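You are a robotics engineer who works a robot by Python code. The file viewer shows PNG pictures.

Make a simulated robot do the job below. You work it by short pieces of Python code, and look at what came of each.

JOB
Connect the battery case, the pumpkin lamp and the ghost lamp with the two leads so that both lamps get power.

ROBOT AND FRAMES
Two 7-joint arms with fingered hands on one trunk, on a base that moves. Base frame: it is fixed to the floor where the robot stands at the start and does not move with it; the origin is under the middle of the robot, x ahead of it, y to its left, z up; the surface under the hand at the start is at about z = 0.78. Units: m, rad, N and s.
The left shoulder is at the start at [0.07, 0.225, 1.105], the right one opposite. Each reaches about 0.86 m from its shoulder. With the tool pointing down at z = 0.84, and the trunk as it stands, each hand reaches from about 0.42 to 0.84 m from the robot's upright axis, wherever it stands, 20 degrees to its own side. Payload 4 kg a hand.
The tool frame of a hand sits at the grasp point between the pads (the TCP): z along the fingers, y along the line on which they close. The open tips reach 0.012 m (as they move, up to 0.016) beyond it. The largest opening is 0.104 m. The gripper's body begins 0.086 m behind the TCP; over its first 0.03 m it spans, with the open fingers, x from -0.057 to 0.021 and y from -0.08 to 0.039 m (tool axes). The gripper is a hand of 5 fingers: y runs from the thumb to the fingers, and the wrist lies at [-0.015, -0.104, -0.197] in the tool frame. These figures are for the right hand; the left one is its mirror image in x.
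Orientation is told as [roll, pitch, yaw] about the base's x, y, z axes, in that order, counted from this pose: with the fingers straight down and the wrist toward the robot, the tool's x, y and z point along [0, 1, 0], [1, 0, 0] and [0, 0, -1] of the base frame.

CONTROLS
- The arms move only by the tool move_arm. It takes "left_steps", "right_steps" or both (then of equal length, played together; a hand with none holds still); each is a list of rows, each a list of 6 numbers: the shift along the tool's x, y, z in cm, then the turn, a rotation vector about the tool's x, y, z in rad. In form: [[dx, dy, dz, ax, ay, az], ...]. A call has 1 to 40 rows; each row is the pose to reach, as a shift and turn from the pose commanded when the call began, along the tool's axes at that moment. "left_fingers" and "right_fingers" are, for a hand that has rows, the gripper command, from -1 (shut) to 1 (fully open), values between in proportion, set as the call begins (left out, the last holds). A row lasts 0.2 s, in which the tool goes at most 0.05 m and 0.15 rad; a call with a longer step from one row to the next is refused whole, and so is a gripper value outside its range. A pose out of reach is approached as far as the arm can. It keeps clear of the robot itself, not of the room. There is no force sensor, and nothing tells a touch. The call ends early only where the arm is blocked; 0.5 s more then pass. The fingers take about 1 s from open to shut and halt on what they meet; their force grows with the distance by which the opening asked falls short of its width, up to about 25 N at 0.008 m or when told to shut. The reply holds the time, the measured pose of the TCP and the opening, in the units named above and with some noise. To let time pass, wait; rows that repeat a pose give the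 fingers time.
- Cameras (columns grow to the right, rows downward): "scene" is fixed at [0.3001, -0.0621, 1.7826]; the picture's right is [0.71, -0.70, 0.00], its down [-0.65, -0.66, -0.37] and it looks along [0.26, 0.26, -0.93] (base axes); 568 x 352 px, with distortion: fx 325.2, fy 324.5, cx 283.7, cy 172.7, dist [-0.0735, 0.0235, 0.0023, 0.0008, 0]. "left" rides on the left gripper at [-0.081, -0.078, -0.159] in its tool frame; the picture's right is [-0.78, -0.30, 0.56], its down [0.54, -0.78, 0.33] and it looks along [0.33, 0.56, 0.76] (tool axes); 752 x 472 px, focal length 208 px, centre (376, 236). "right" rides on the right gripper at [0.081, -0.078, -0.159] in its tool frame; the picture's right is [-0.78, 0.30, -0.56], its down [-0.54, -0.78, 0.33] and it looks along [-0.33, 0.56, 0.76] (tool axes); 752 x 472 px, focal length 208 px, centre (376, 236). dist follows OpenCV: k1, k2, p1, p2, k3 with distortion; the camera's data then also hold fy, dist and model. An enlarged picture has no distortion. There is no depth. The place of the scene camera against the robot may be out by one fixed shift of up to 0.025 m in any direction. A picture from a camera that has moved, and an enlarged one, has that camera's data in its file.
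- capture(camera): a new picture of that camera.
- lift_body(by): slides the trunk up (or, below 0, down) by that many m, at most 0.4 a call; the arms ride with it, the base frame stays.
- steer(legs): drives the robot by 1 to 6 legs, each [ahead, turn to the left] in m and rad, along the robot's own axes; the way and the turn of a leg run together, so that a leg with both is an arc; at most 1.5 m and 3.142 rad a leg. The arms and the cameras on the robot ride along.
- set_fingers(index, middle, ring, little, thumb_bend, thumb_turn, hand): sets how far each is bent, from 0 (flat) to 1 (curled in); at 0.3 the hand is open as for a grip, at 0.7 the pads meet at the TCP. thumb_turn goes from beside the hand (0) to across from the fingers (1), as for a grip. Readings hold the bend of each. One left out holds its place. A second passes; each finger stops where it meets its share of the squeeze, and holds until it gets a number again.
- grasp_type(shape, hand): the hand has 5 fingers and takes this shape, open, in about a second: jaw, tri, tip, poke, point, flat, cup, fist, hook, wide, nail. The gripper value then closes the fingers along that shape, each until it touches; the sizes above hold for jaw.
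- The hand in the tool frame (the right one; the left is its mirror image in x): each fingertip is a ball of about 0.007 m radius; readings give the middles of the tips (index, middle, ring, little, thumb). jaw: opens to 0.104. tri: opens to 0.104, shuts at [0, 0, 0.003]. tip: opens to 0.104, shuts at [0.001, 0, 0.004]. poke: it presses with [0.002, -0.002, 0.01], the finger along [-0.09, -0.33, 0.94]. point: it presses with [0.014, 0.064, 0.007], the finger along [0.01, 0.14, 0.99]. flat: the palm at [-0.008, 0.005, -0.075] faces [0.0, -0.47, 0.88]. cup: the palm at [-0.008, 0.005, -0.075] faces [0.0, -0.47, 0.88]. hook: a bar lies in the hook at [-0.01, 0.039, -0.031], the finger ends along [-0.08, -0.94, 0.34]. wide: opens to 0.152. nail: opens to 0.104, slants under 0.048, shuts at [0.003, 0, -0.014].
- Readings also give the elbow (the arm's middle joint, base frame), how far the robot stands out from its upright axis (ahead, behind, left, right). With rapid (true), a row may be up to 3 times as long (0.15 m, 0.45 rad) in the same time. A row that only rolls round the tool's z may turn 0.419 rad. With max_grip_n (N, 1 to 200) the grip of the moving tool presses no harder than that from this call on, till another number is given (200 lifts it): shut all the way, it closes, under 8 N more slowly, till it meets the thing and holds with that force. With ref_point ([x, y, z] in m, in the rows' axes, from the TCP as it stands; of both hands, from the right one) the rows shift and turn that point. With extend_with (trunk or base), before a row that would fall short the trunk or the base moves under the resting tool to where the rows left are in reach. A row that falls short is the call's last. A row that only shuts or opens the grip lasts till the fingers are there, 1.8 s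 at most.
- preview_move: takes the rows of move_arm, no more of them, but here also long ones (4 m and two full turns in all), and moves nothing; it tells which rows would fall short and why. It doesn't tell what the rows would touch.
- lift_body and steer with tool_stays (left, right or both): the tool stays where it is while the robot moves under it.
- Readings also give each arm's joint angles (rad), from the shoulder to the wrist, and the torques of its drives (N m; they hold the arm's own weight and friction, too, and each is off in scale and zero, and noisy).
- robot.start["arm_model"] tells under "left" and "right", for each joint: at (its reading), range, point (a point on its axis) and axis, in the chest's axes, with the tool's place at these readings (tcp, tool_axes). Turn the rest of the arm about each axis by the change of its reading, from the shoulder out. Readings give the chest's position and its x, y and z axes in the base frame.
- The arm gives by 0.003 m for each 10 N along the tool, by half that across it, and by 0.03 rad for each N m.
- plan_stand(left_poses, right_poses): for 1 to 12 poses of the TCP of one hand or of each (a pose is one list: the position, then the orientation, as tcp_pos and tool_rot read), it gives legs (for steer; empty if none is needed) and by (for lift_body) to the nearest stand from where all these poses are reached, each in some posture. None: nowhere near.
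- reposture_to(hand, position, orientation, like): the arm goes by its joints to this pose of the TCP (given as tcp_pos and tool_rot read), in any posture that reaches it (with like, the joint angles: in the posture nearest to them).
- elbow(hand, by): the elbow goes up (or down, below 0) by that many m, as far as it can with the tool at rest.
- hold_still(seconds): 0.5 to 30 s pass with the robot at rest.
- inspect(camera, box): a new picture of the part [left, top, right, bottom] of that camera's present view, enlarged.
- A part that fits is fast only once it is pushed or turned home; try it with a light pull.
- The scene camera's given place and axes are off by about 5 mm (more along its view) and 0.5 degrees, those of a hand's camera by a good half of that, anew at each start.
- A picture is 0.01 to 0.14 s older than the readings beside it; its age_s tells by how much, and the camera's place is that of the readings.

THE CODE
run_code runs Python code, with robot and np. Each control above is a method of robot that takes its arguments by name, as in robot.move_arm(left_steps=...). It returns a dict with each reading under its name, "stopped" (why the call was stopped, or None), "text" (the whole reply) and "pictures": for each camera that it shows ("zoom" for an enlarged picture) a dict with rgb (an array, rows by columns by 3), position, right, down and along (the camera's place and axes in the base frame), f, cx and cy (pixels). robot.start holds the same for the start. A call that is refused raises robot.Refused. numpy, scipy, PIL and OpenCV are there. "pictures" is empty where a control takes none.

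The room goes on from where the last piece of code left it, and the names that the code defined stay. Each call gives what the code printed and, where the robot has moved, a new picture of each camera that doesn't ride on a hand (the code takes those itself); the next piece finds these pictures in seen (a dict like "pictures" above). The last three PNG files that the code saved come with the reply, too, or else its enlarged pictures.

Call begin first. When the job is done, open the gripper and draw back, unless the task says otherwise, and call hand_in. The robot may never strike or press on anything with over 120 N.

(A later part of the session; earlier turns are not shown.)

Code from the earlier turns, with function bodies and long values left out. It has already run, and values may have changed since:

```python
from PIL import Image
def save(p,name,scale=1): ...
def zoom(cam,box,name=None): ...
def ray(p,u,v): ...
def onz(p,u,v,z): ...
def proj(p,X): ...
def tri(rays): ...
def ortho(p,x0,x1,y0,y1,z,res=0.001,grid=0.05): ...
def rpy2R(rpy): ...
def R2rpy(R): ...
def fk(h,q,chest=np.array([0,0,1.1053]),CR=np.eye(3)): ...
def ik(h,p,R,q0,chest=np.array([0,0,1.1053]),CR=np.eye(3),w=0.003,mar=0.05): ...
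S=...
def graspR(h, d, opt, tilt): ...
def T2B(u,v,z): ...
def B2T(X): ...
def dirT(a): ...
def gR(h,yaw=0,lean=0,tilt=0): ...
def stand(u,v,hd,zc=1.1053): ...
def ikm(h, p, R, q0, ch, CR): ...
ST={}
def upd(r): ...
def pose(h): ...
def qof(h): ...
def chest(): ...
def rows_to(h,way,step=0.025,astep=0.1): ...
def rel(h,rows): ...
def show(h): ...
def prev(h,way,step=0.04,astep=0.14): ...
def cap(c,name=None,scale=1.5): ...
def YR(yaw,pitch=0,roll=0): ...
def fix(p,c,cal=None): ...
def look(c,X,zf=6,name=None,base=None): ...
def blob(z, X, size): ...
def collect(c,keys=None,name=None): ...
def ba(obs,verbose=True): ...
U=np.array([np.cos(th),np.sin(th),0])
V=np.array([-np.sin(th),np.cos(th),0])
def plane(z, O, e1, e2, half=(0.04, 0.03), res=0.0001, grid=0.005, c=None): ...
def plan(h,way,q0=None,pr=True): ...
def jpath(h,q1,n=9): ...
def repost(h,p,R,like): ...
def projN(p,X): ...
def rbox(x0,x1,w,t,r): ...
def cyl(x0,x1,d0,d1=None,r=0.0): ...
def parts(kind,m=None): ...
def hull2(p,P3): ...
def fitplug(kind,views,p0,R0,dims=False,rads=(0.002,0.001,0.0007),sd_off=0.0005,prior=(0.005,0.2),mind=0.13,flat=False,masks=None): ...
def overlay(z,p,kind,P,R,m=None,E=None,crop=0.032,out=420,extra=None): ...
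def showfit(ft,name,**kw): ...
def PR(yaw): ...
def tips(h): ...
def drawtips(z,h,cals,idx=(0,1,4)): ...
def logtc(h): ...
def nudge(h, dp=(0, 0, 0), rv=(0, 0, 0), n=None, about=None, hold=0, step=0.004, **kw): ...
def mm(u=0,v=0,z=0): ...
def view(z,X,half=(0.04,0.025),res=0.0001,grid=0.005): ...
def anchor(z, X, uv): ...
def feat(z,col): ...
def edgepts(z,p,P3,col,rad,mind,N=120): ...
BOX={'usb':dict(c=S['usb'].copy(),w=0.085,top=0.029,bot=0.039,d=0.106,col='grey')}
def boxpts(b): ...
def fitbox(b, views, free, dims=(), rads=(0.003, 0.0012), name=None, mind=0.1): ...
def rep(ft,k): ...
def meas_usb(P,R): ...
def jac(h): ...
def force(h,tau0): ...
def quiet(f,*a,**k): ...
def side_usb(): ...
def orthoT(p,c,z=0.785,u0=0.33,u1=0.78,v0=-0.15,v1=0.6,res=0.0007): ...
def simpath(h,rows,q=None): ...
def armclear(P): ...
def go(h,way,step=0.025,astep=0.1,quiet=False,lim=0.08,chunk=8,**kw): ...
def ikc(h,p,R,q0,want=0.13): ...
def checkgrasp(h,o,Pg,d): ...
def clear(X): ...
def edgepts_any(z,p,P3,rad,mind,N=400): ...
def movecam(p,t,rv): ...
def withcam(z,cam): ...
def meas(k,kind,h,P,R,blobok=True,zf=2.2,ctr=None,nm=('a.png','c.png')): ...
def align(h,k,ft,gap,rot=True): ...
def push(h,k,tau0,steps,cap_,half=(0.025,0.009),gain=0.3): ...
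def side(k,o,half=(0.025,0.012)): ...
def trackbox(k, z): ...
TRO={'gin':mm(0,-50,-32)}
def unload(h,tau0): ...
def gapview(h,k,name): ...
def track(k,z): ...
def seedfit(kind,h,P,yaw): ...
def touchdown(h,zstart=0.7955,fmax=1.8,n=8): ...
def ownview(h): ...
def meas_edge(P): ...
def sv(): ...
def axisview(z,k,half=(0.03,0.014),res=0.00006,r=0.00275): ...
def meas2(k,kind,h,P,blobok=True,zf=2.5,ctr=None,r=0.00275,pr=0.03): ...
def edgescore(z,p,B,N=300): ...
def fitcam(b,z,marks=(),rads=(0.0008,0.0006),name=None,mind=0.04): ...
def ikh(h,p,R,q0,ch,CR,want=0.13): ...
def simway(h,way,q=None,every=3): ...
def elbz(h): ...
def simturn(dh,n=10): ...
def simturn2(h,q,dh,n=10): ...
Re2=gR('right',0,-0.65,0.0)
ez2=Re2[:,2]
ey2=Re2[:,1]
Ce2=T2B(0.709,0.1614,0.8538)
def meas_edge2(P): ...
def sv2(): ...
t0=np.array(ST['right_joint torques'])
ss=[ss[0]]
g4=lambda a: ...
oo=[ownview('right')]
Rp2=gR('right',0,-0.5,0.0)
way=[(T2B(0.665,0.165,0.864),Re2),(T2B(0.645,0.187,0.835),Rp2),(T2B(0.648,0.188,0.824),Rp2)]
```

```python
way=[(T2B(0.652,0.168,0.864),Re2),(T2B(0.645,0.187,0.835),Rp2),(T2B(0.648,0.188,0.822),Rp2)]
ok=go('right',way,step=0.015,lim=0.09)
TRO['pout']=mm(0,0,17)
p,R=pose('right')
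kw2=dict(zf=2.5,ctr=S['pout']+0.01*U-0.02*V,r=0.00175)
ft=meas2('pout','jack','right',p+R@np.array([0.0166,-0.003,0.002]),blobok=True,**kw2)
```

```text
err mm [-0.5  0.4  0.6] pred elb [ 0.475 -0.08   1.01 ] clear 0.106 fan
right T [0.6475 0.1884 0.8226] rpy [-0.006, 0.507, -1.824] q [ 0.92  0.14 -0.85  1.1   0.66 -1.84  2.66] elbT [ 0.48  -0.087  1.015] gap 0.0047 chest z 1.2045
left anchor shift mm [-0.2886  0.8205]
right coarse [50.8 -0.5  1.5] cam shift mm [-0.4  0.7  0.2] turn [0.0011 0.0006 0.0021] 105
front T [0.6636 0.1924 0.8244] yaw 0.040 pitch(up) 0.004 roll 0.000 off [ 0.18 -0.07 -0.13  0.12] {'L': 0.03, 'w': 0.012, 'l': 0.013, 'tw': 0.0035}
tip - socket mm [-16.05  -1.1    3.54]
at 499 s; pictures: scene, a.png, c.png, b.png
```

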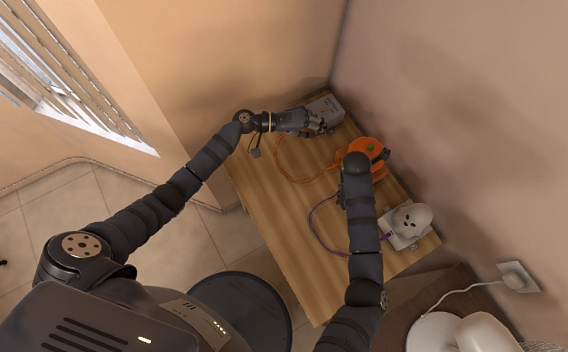

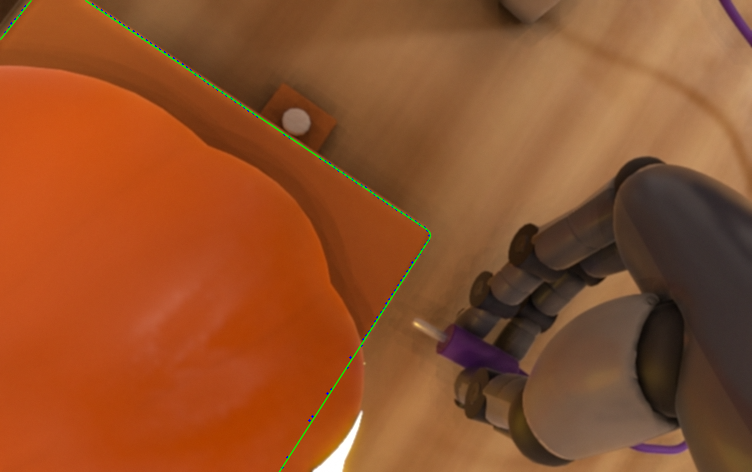

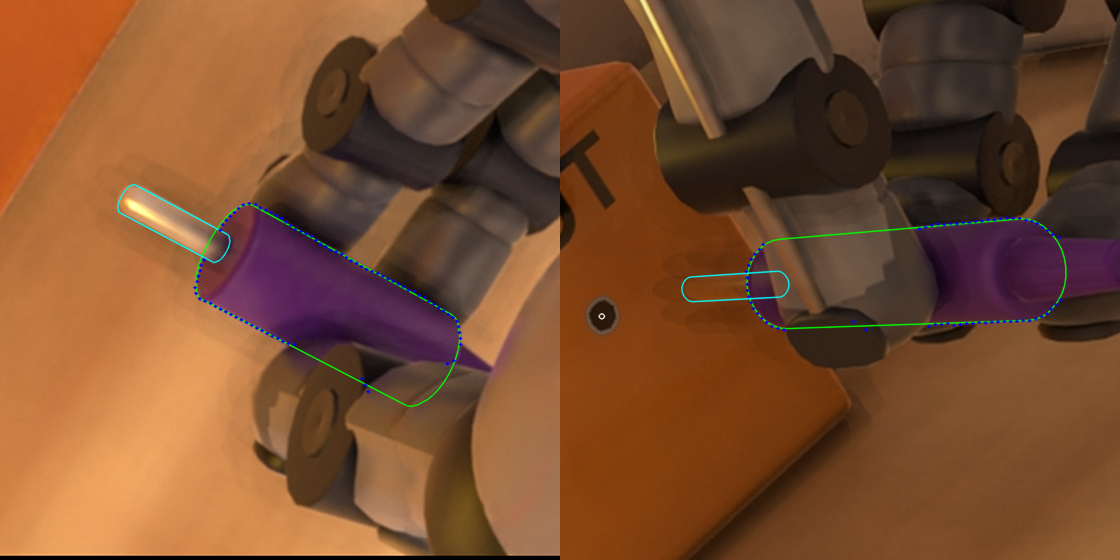

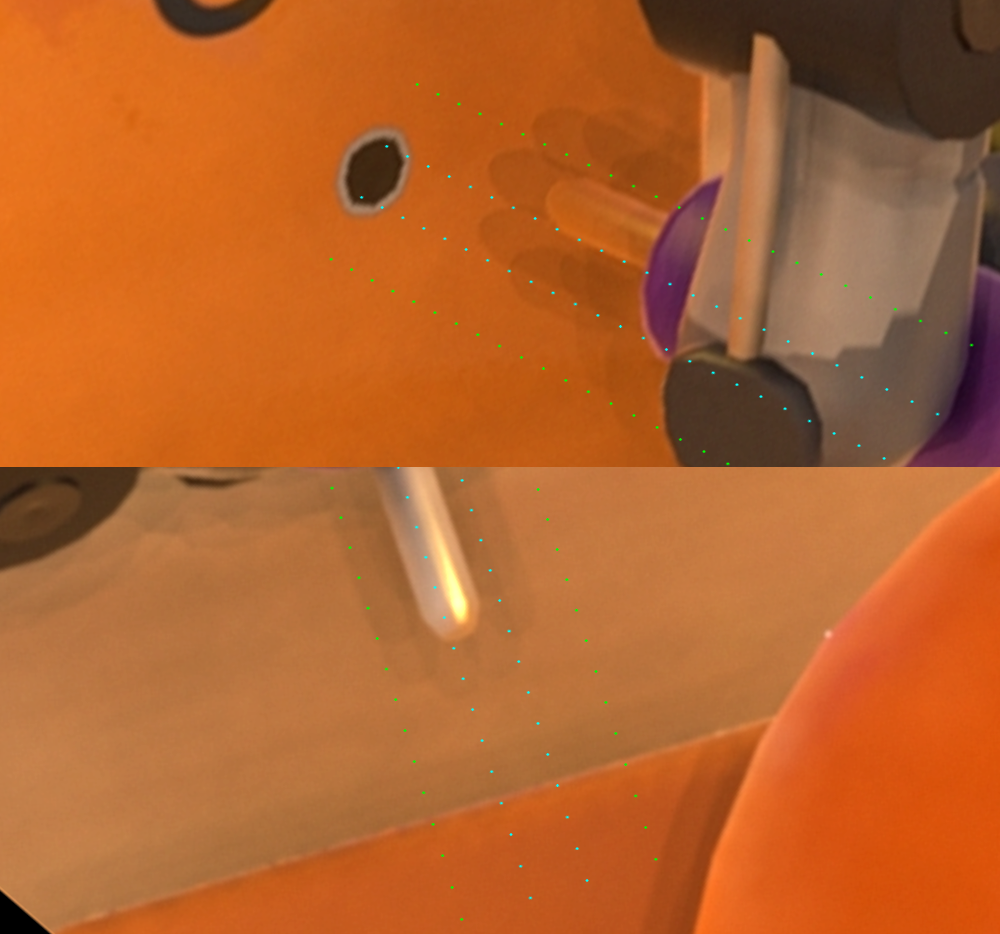

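```python
TRO['pout']=mm(0,18,16)
Pn=align('right','pout',ft,0.008)
ft=meas2('pout','jack','right',Pn,blobok=True,**kw2)
```

```text
left anchor shift mm [-0.1823  0.7528]
right coarse [56.3  0.5  0.5] cam shift mm [ 0.5  0.3 -1. ] turn [ 0.0006 -0.0004  0.0017] 122
front T [0.6725 0.1932 0.8212] yaw 0.004 pitch(up) 0.013 roll 0.001 off [ 0.17 -0.07 -0.11  0.11] {'L': 0.03, 'w': 0.012, 'l': 0.013, 'tw': 0.0035}
tip - socket mm [-7.2  -0.77  0.56]
at 500 s; pictures: scene, a.png, c.png, b.png
```

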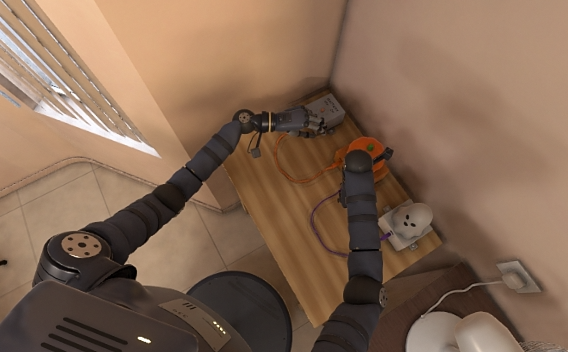

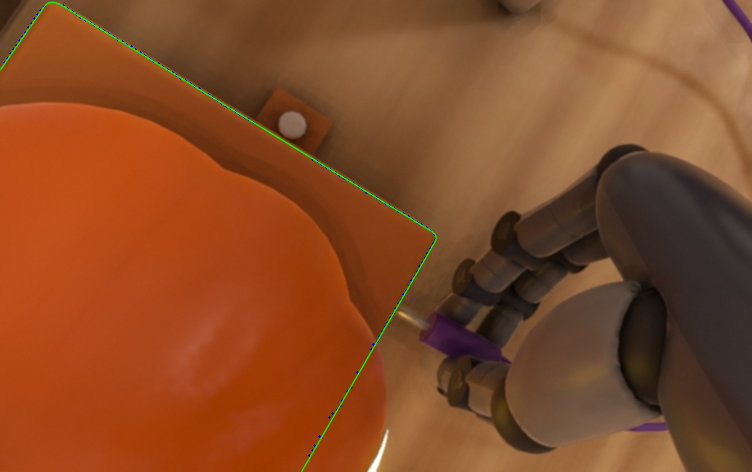

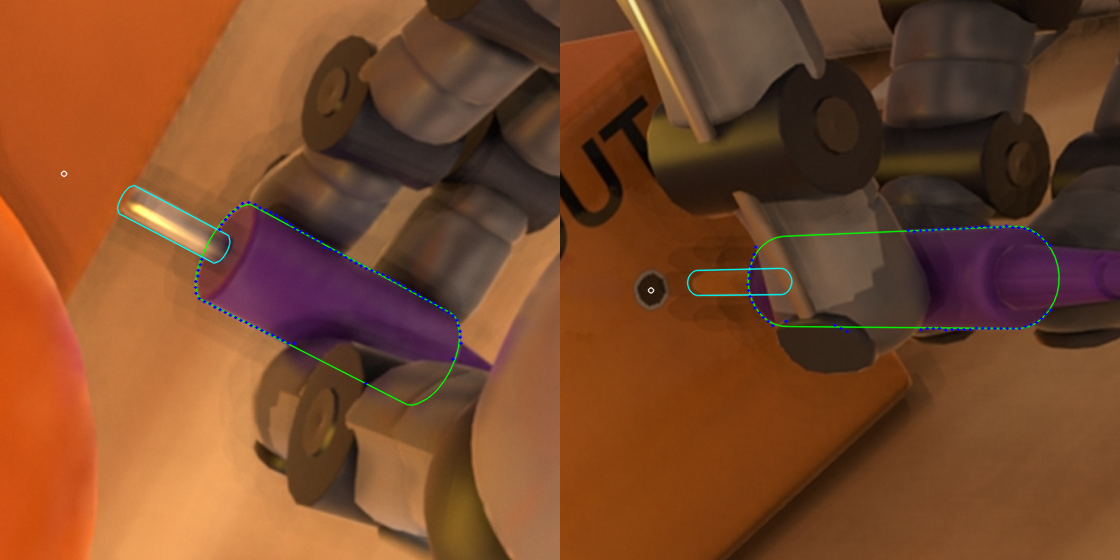

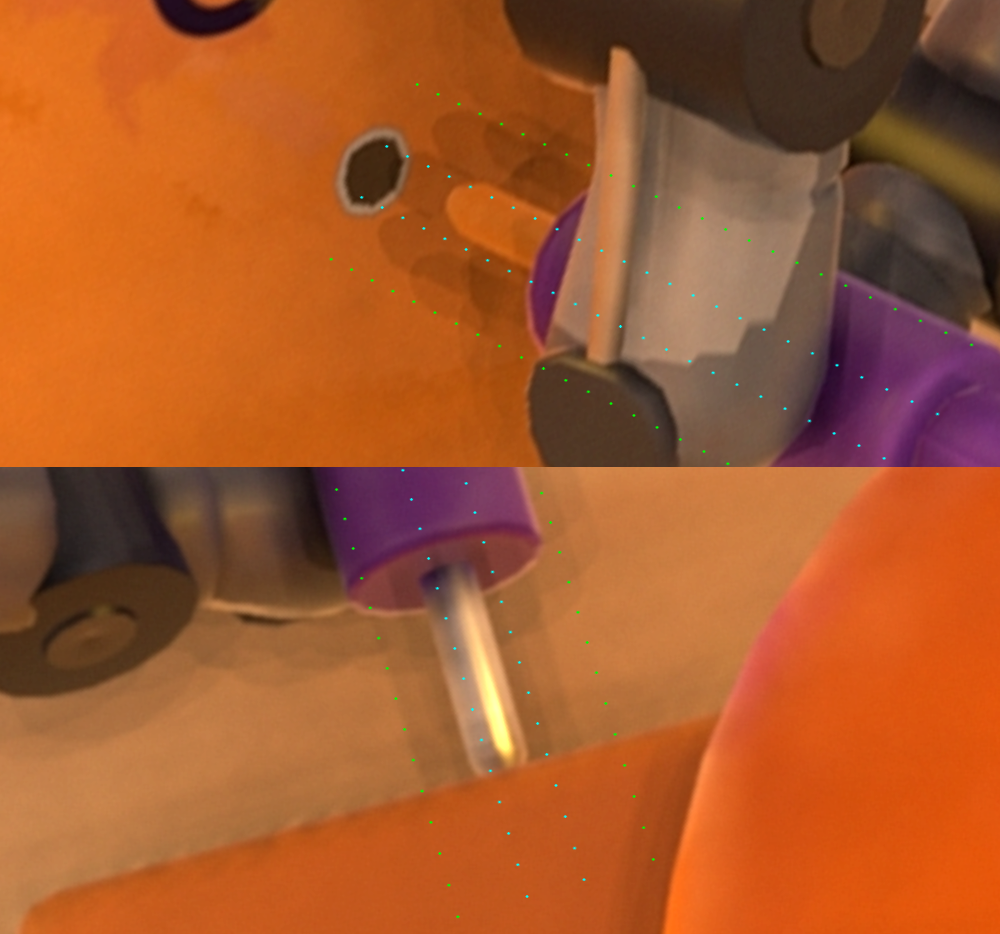

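```python
nudge('right',mm(3.0,0.7,-0.5),hold=2,step=0.002)
ft=meas2('pout','jack','right',S['pout']-0.017*U,blobok=False,**kw2)
zh=ft['views'][0];cam={k:zh[k] for k in('position','right','down','along')}
zc=withcam(look('right',T2B(0.70,0.175,0.849),6),cam)
Image.fromarray(plane(zc,T2B(0.7027,0.175,0.848),-V,U,(0.025,0.02),0.00005)).save('a.png')
print(B2T(BOX['pout']['c']),BOX['pout'])
```

```text
match 0.94 left anchor shift mm [-0.3193  0.7317]
right coarse [56.8 -0.5  0. ] cam shift mm [-0.4  0.1 -0.3] turn [0.     0.0008 0.0022] 120
front T [0.6751 0.1941 0.8205] yaw 0.004 pitch(up) 0.013 roll 0.001 off [ 0.1  -0.05 -0.06  0.06] {'L': 0.03, 'w': 0.012, 'l': 0.013, 'tw': 0.0035}
tip - socket mm [-4.6   0.12 -0.2 ]
[0.6927 0.234  0.8209] {'c': array([0.7292, 0.0537, 0.8209]), 'w': 0.1375, 'top': 0.028, 'bot': 0.0393, 'd': 0.109, 'col': 'amber'}
at 501 s; pictures: scene, c.png, b.png, a.png
```

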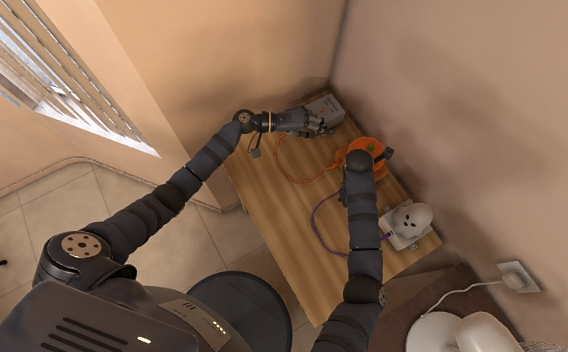

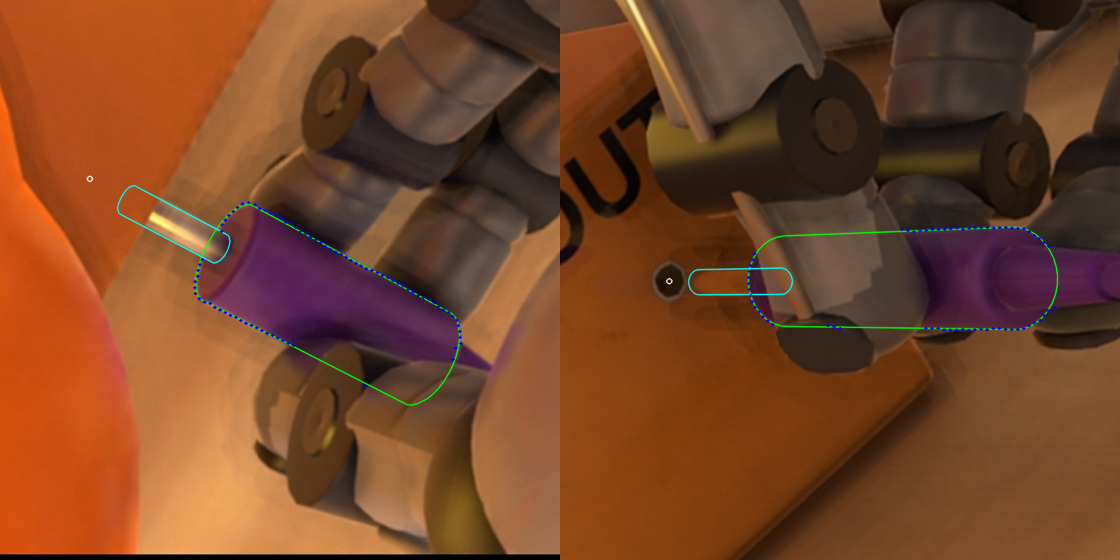

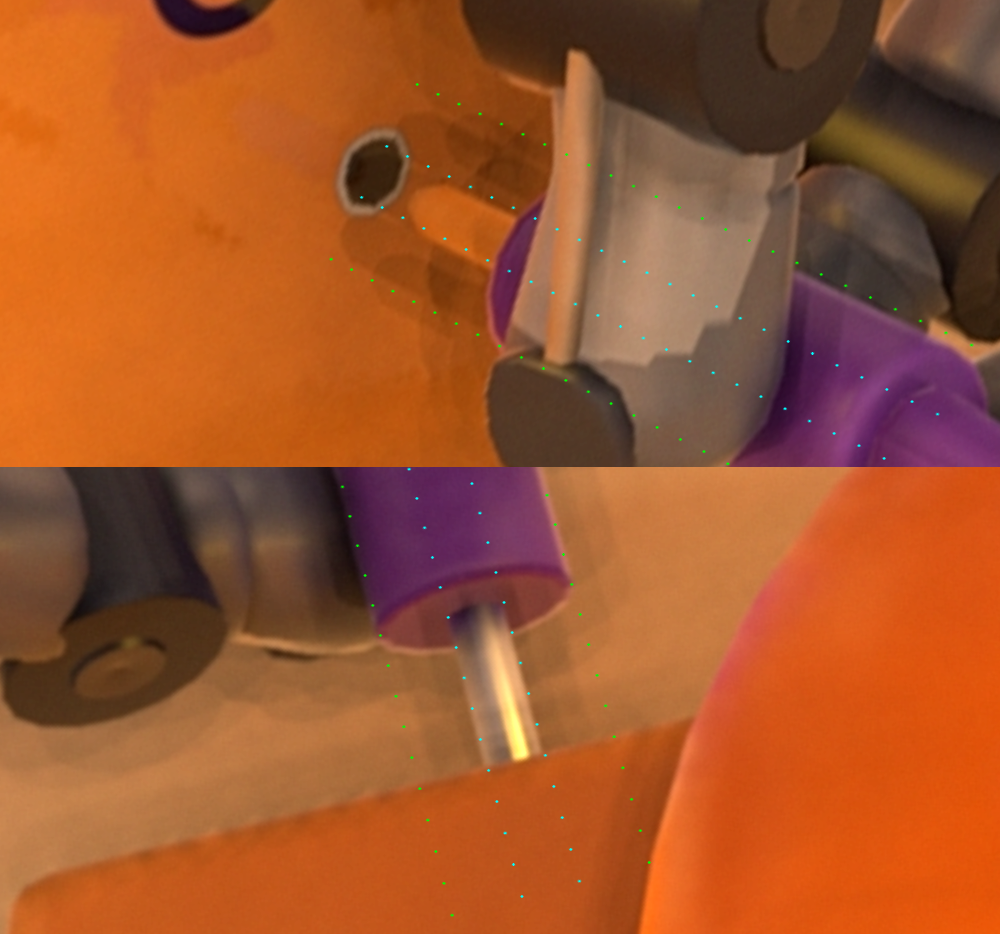

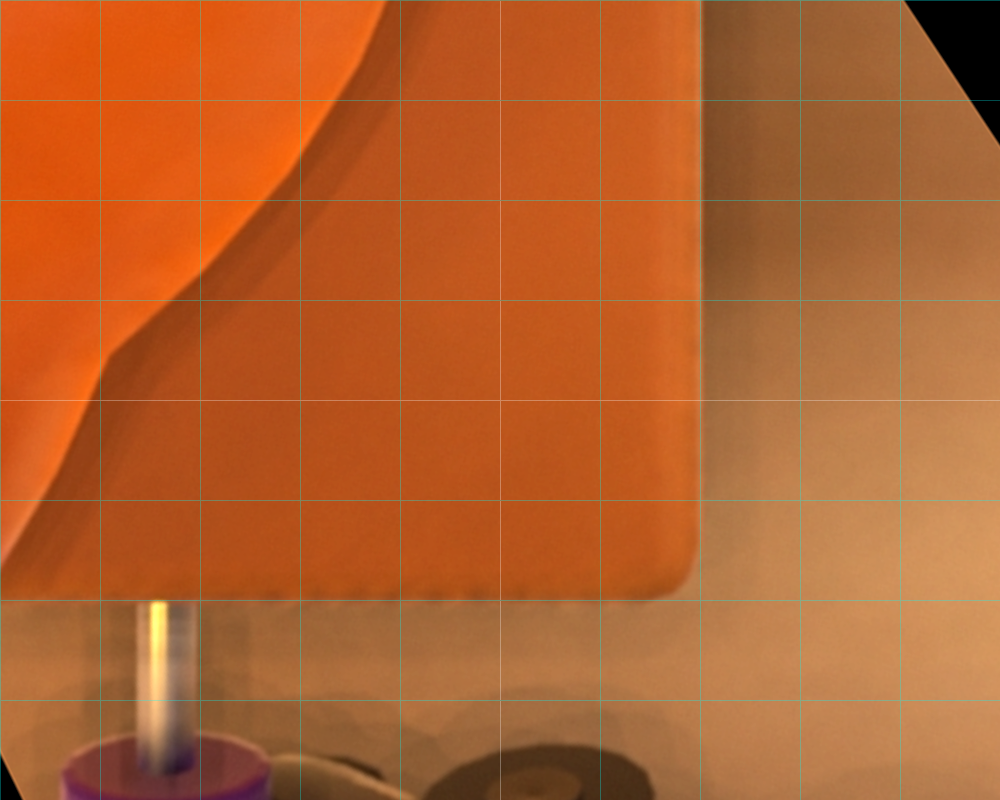

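```python
nudge('right',mm(3.0,-0.1,0.2),hold=2,step=0.0015)
tau0=np.array(ST['right_joint torques'])
ft=meas2('pout','jack','right',S['pout']-0.0146*U,blobok=False,**kw2)
o0=ownview('right')
```

```text
match 0.94 left anchor shift mm [-0.2042  0.9054]
right coarse [58.2  1.   0. ] cam shift mm [ 0.7 -0.4  0.6] turn [-0.0006 -0.0009  0.0013] 128
front T [0.6785 0.1945 0.8209] yaw 0.003 pitch(up) 0.017 roll 0.001 off [ 0.09 -0.05 -0.07  0.07] {'L': 0.03, 'w': 0.012, 'l': 0.013, 'tw': 0.0035}
tip - socket mm [-1.22  0.52  0.24]
at 502 s; pictures: scene, a.png, c.png, b.png
```

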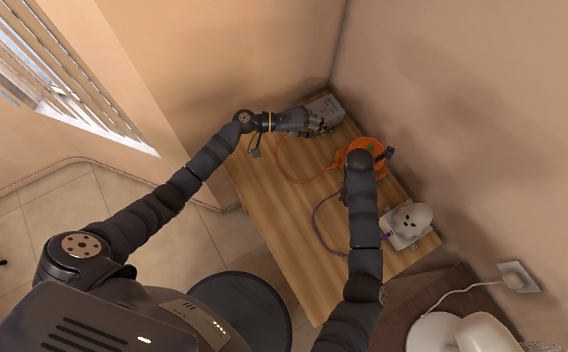

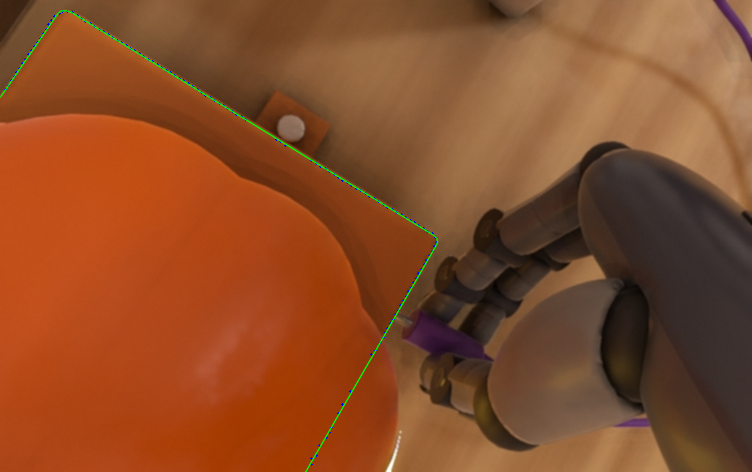

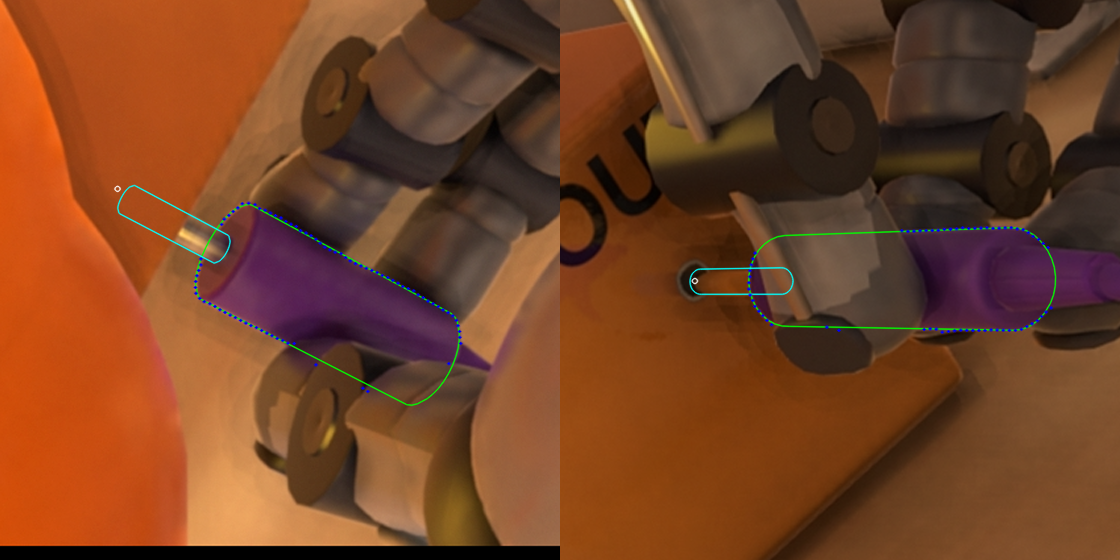

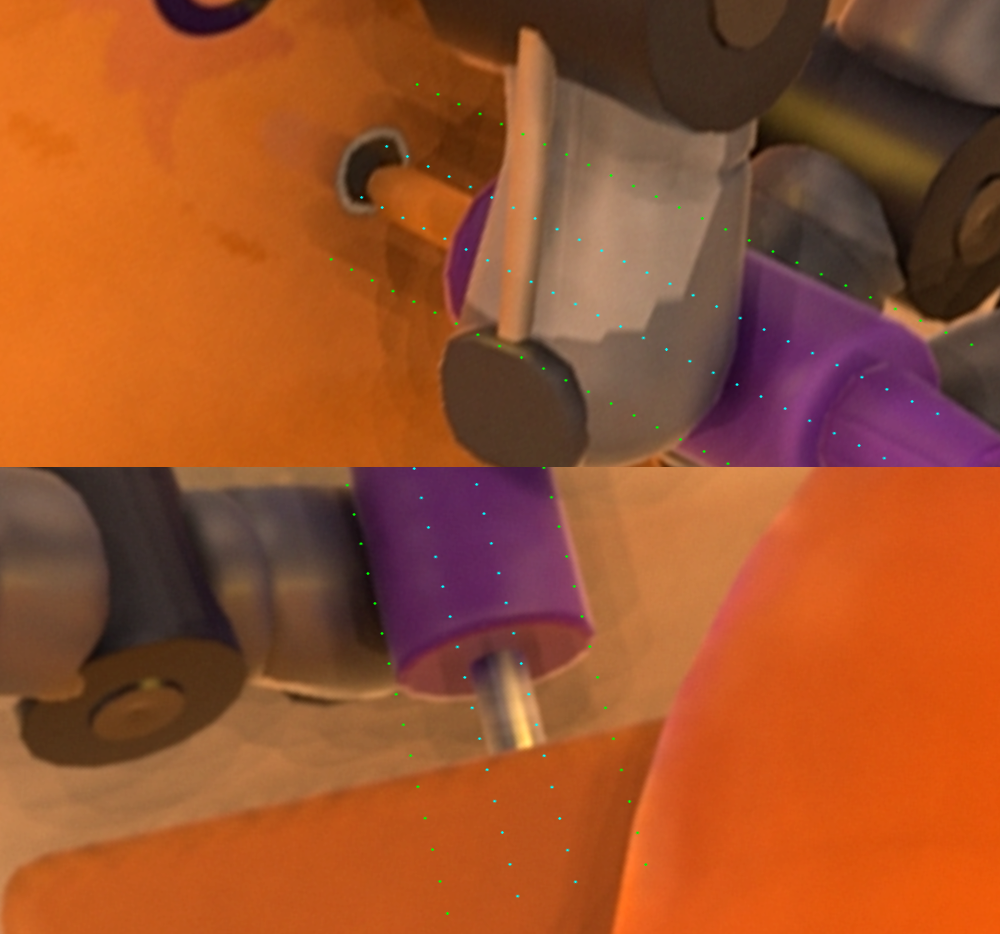

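```python
nudge('right',mm(1.0,-0.45,-0.1),hold=1,step=0.001);print(force('right',tau0))
push('right','pout',tau0,[1.5,1.5,1.5,1.5],5,gain=0,half=(0.025,0.01))
Image.fromarray(np.concatenate([o0,ownview('right')],1)).save('a.png')
```

```text
[ 0.5  0.1 -0.4]
[ 0.8 -0.3 -0.3] [0.6628 0.1909 0.8194] 0.0047
[ 1.4  0.1 -0.4] [0.6651 0.1921 0.8201] 0.0047
[ 2.7 -0.8 -0.7] [0.6659 0.1913 0.8197] 0.0042
[ 4.  -0.1  0.1] [0.6679 0.1909 0.8208] 0.0042
at 506 s; pictures: scene, b.png, a.png
```

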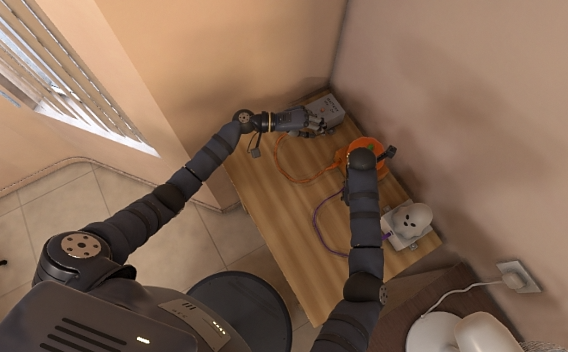

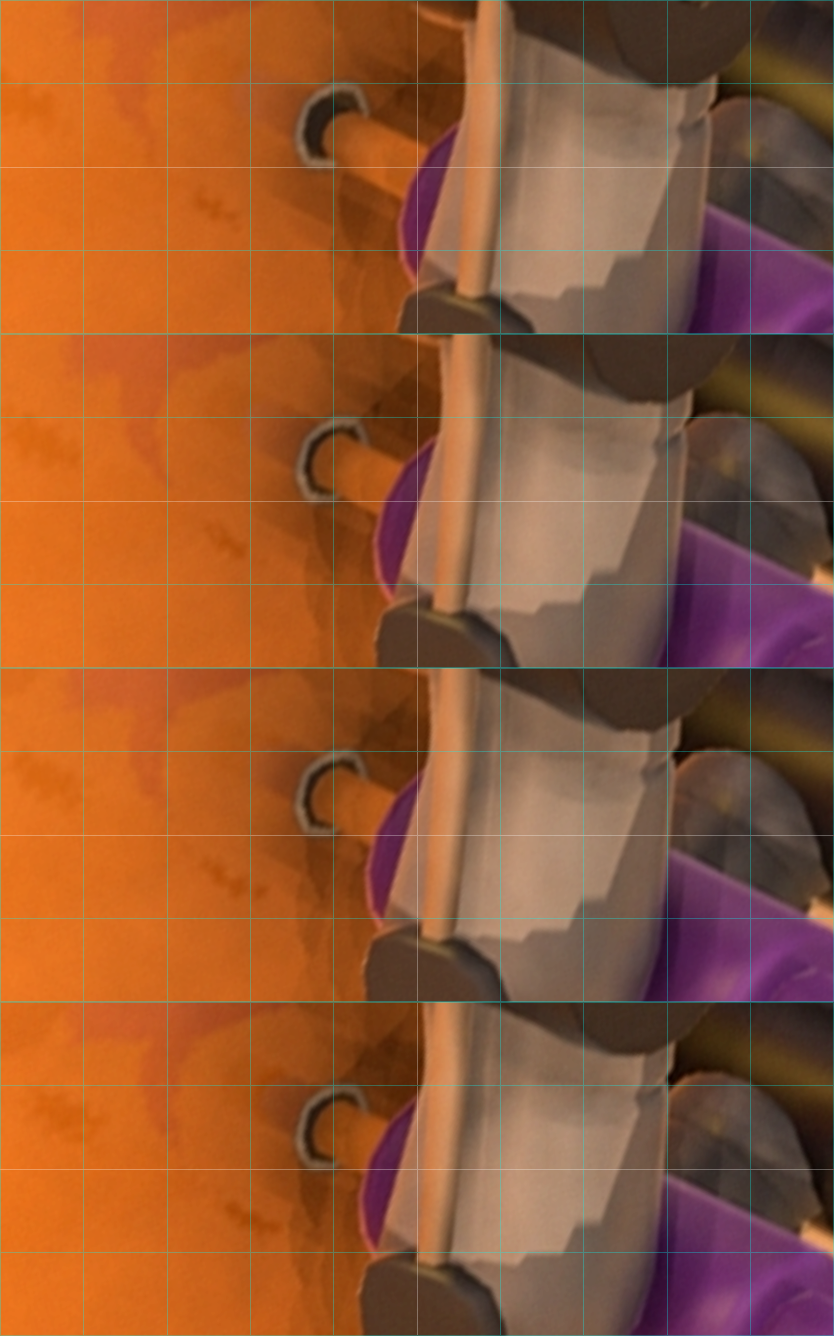

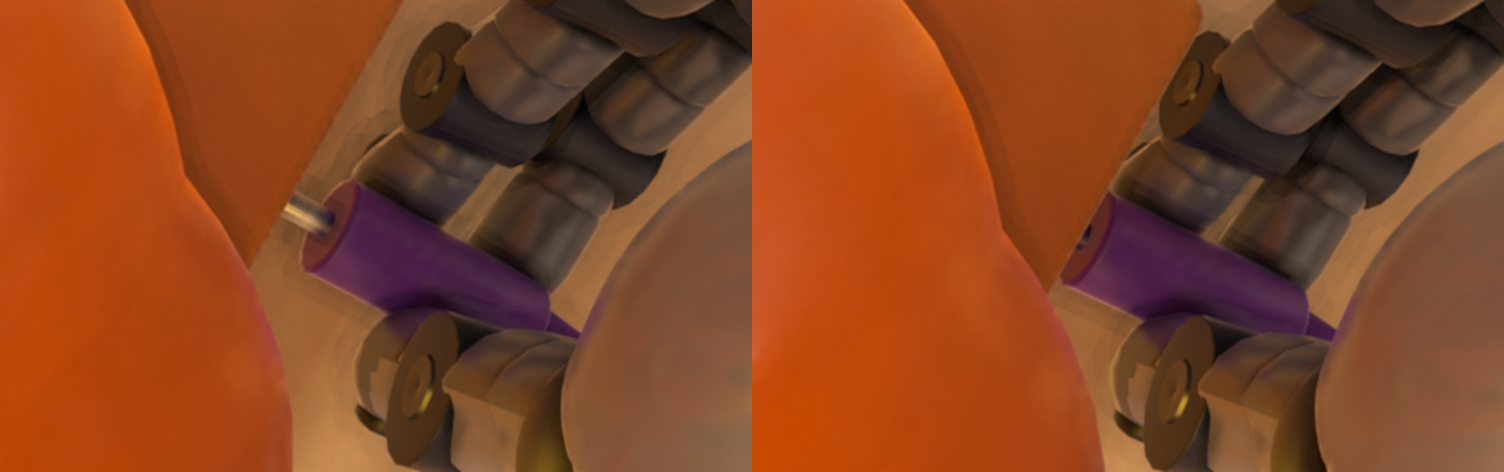

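```python
push('right','pout',tau0,[1.5,1.5,1.5,1.5,1.5],10,gain=0,half=(0.025,0.009))
Image.fromarray(np.concatenate([o0,ownview('right')],1)).save('a.png')
```

```text
[ 3.  -0.5 -0.8] [0.6702 0.1908 0.8207] 0.0041
[ 3.6  0.4 -0. ] [0.6698 0.1903 0.8216] 0.0041
[ 5.6  0.5 -0.1] [0.671  0.1901 0.8204] 0.0041
[ 7.2  0.3 -0.5] [0.6712 0.1915 0.8209] 0.0041
[8.1 0.1 0.3] [0.6716 0.1914 0.821 ] 0.0041
at 510 s; pictures: scene, b.png, a.png
```

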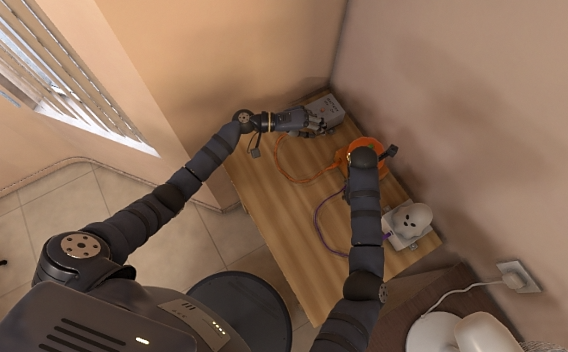

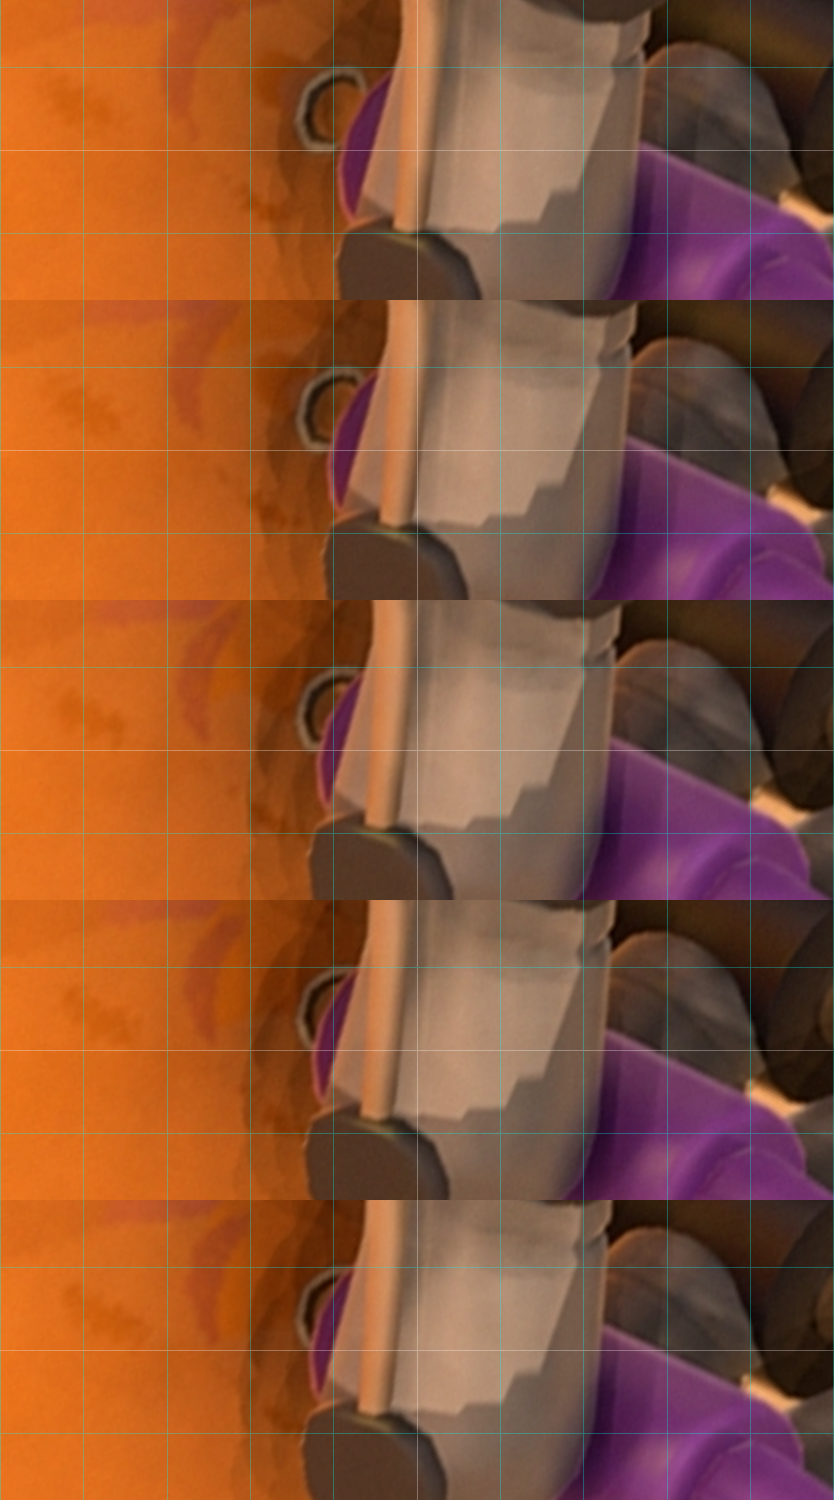

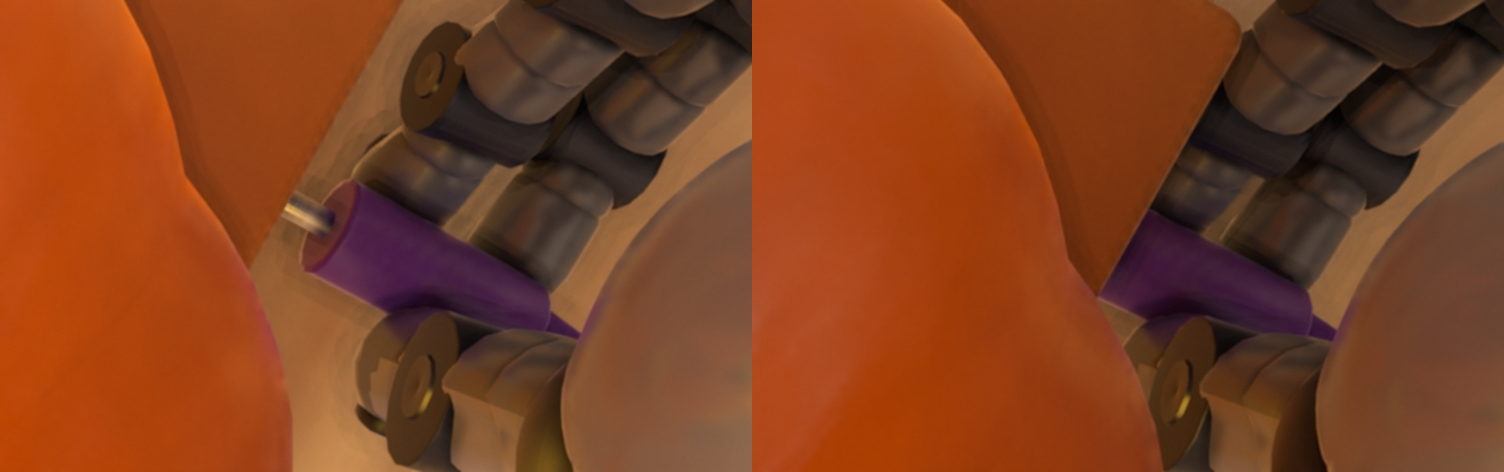

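```python
push('right','pout',tau0,[1.5,1.5,1.5,1.5,1.5,1.5],15,gain=0,half=(0.025,0.0075))
Image.fromarray(np.concatenate([o0,ownview('right')],1)).save('a.png')
cap('left','c.png')
```

```text
[10.7  0.6 -0.4] [0.6733 0.1911 0.8199] 0.0041
[ 8.7 -0.3 -0.4] [0.6763 0.1918 0.8208] 0.0041
[8.3 0.  0.2] [0.6774 0.1912 0.82  ] 0.0041
[ 9.3 -0.7  0.3] [0.6775 0.1911 0.8201] 0.0041
[12.4  0.3 -0.2] [0.6779 0.1912 0.8201] 0.0041
[15.2  1.   0.1] [0.6786 0.1915 0.8201] 0.0041
at 514 s; pictures: scene, b.png, a.png, c.png
```

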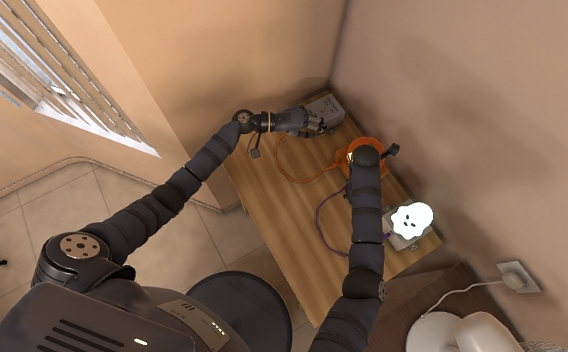

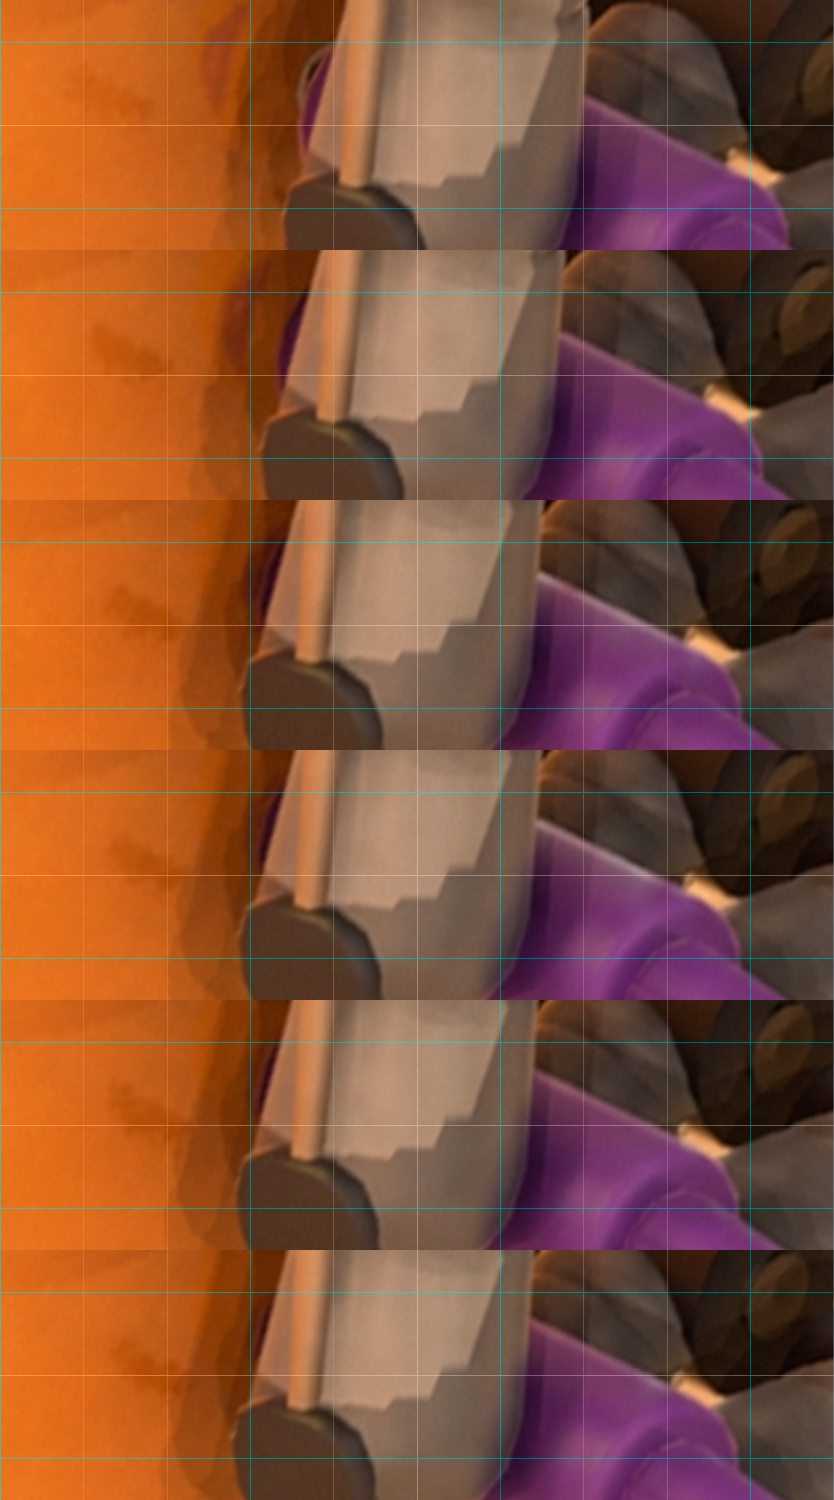

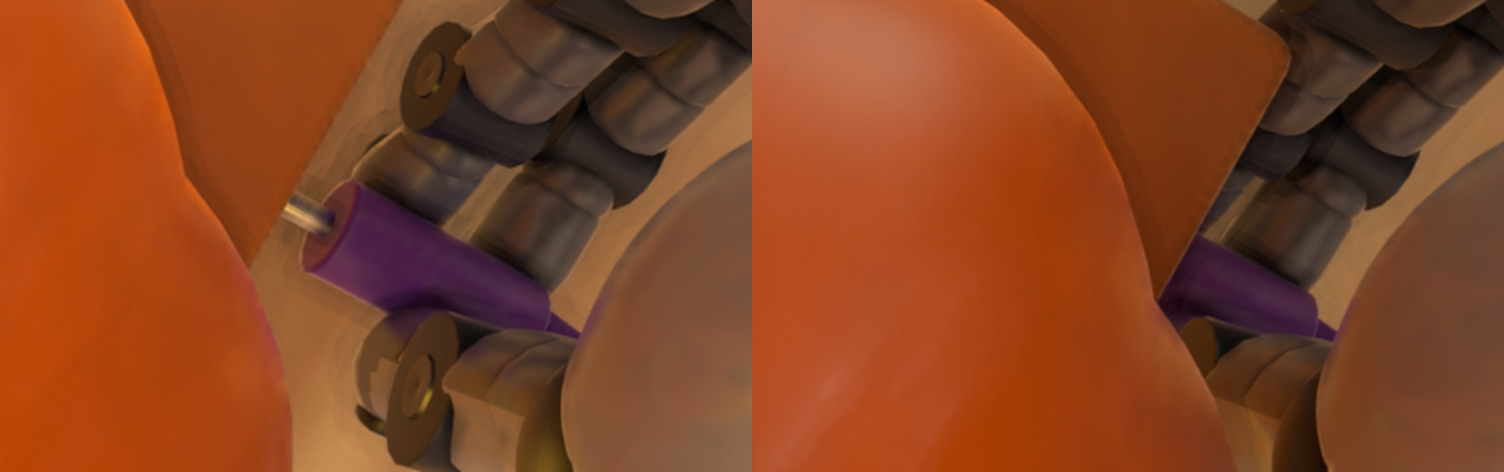

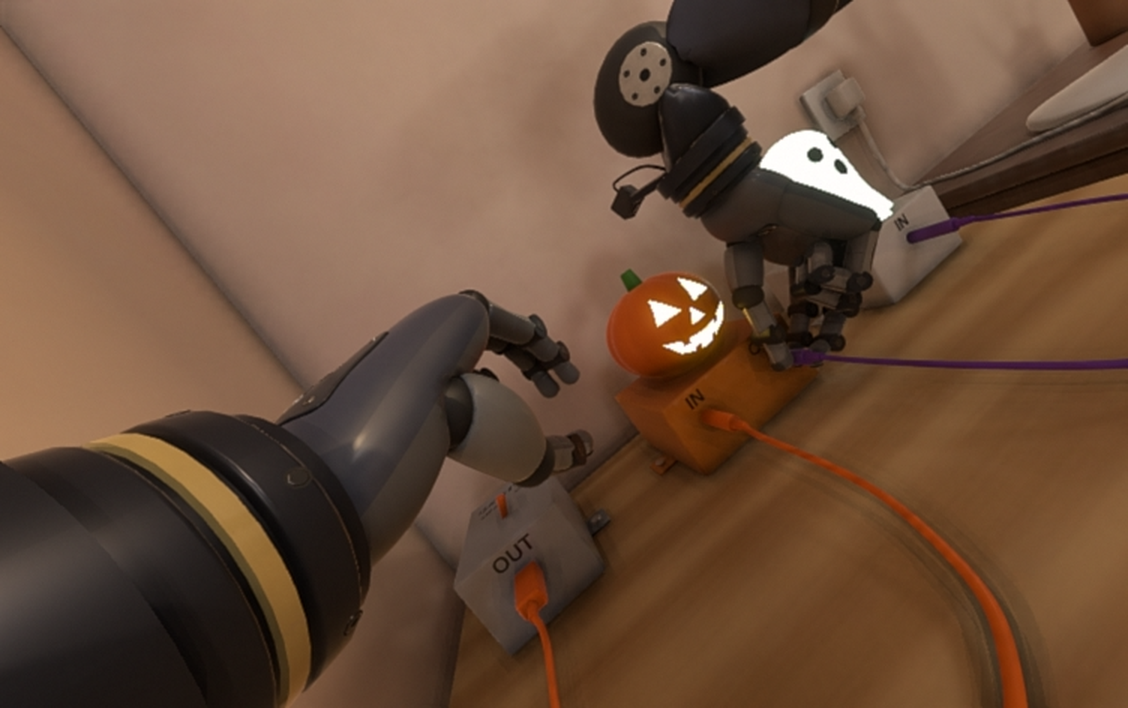

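```python
unload('right',tau0)
for i in range(3):
    Fq=force('right',tau0)
    if Fq[0]<-1.8: break
    nudge('right',mm(-1,0,0),hold=1);print(force('right',tau0))
a=side('pout','left')
nudge('right',mm(min(2.0,-force('right',tau0)[0]*0.6),0,0),hold=1);print(force('right',tau0))
nudge('right',(0,0,0),hold=4,right_fingers=-0.45)
p,R=pose('right')
nudge('right',-R[:,2]*0.02-0.004*U,step=0.005)
b=side('pout','left')
Image.fromarray(np.concatenate([a,b],0)).save('b.png');show('right')
sim=simway('right',[(T2B(0.66,0.19,0.875),Rp2),(T2B(0.607,0.20,0.88),Rp2)],every=1)
```

```text
[ 8.1 -1.5 -0.1] [ 3.4 -2.2  0.1] [ 2.7 -2.2  0. ] [ 0.8 -2.2  0. ] [-2.1 -2.9 -0.7] 
[-0.8 -2.7 -0.2]
right T [0.6722 0.182  0.8373] rpy [-0.005, 0.503, -1.866] q [ 0.98  0.14 -0.84  1.03  0.69 -1.84  2.65] elbT [ 0.495 -0.084  1.034] gap 0.0284 chest z 1.2034
[0.67 0.19 0.86] [ 1.    0.14 -0.84  1.07  0.7  -1.88  2.66] elb [ 0.49 -0.08  1.04] wr [0.65 0.18 1.08] 0.138 fan e0.000
[0.66 0.19 0.88] [ 1.02  0.14 -0.84  1.11  0.71 -1.93  2.66] elb [ 0.5  -0.08  1.04] wr [0.64 0.19 1.1 ] 0.138 fan e0.000
[0.64 0.19 0.88] [ 0.99  0.14 -0.84  1.18  0.71 -1.96  2.71] elb [ 0.49 -0.08  1.03] wr [0.63 0.19 1.1 ] 0.138 fan e0.000
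[0.62 0.2  0.88] [ 0.96  0.14 -0.84  1.25  0.71 -2.    2.75] elb [ 0.49 -0.08  1.03] wr [0.61 0.19 1.1 ] 0.140 fan e0.000
[0.61 0.2  0.88] [ 0.98  0.16 -0.91  1.31  0.79 -1.99  2.84] elb [ 0.49 -0.09  1.03] wr [0.59 0.2  1.1 ] 0.133 fan e0.000
[0.61 0.2  0.88] [ 0.98  0.16 -0.91  1.31  0.79 -1.99  2.84] elb [ 0.49 -0.09  1.03] wr [0.59 0.2  1.1 ] 0.133 fan e0.000
at 522 s; pictures: scene, b.png
```

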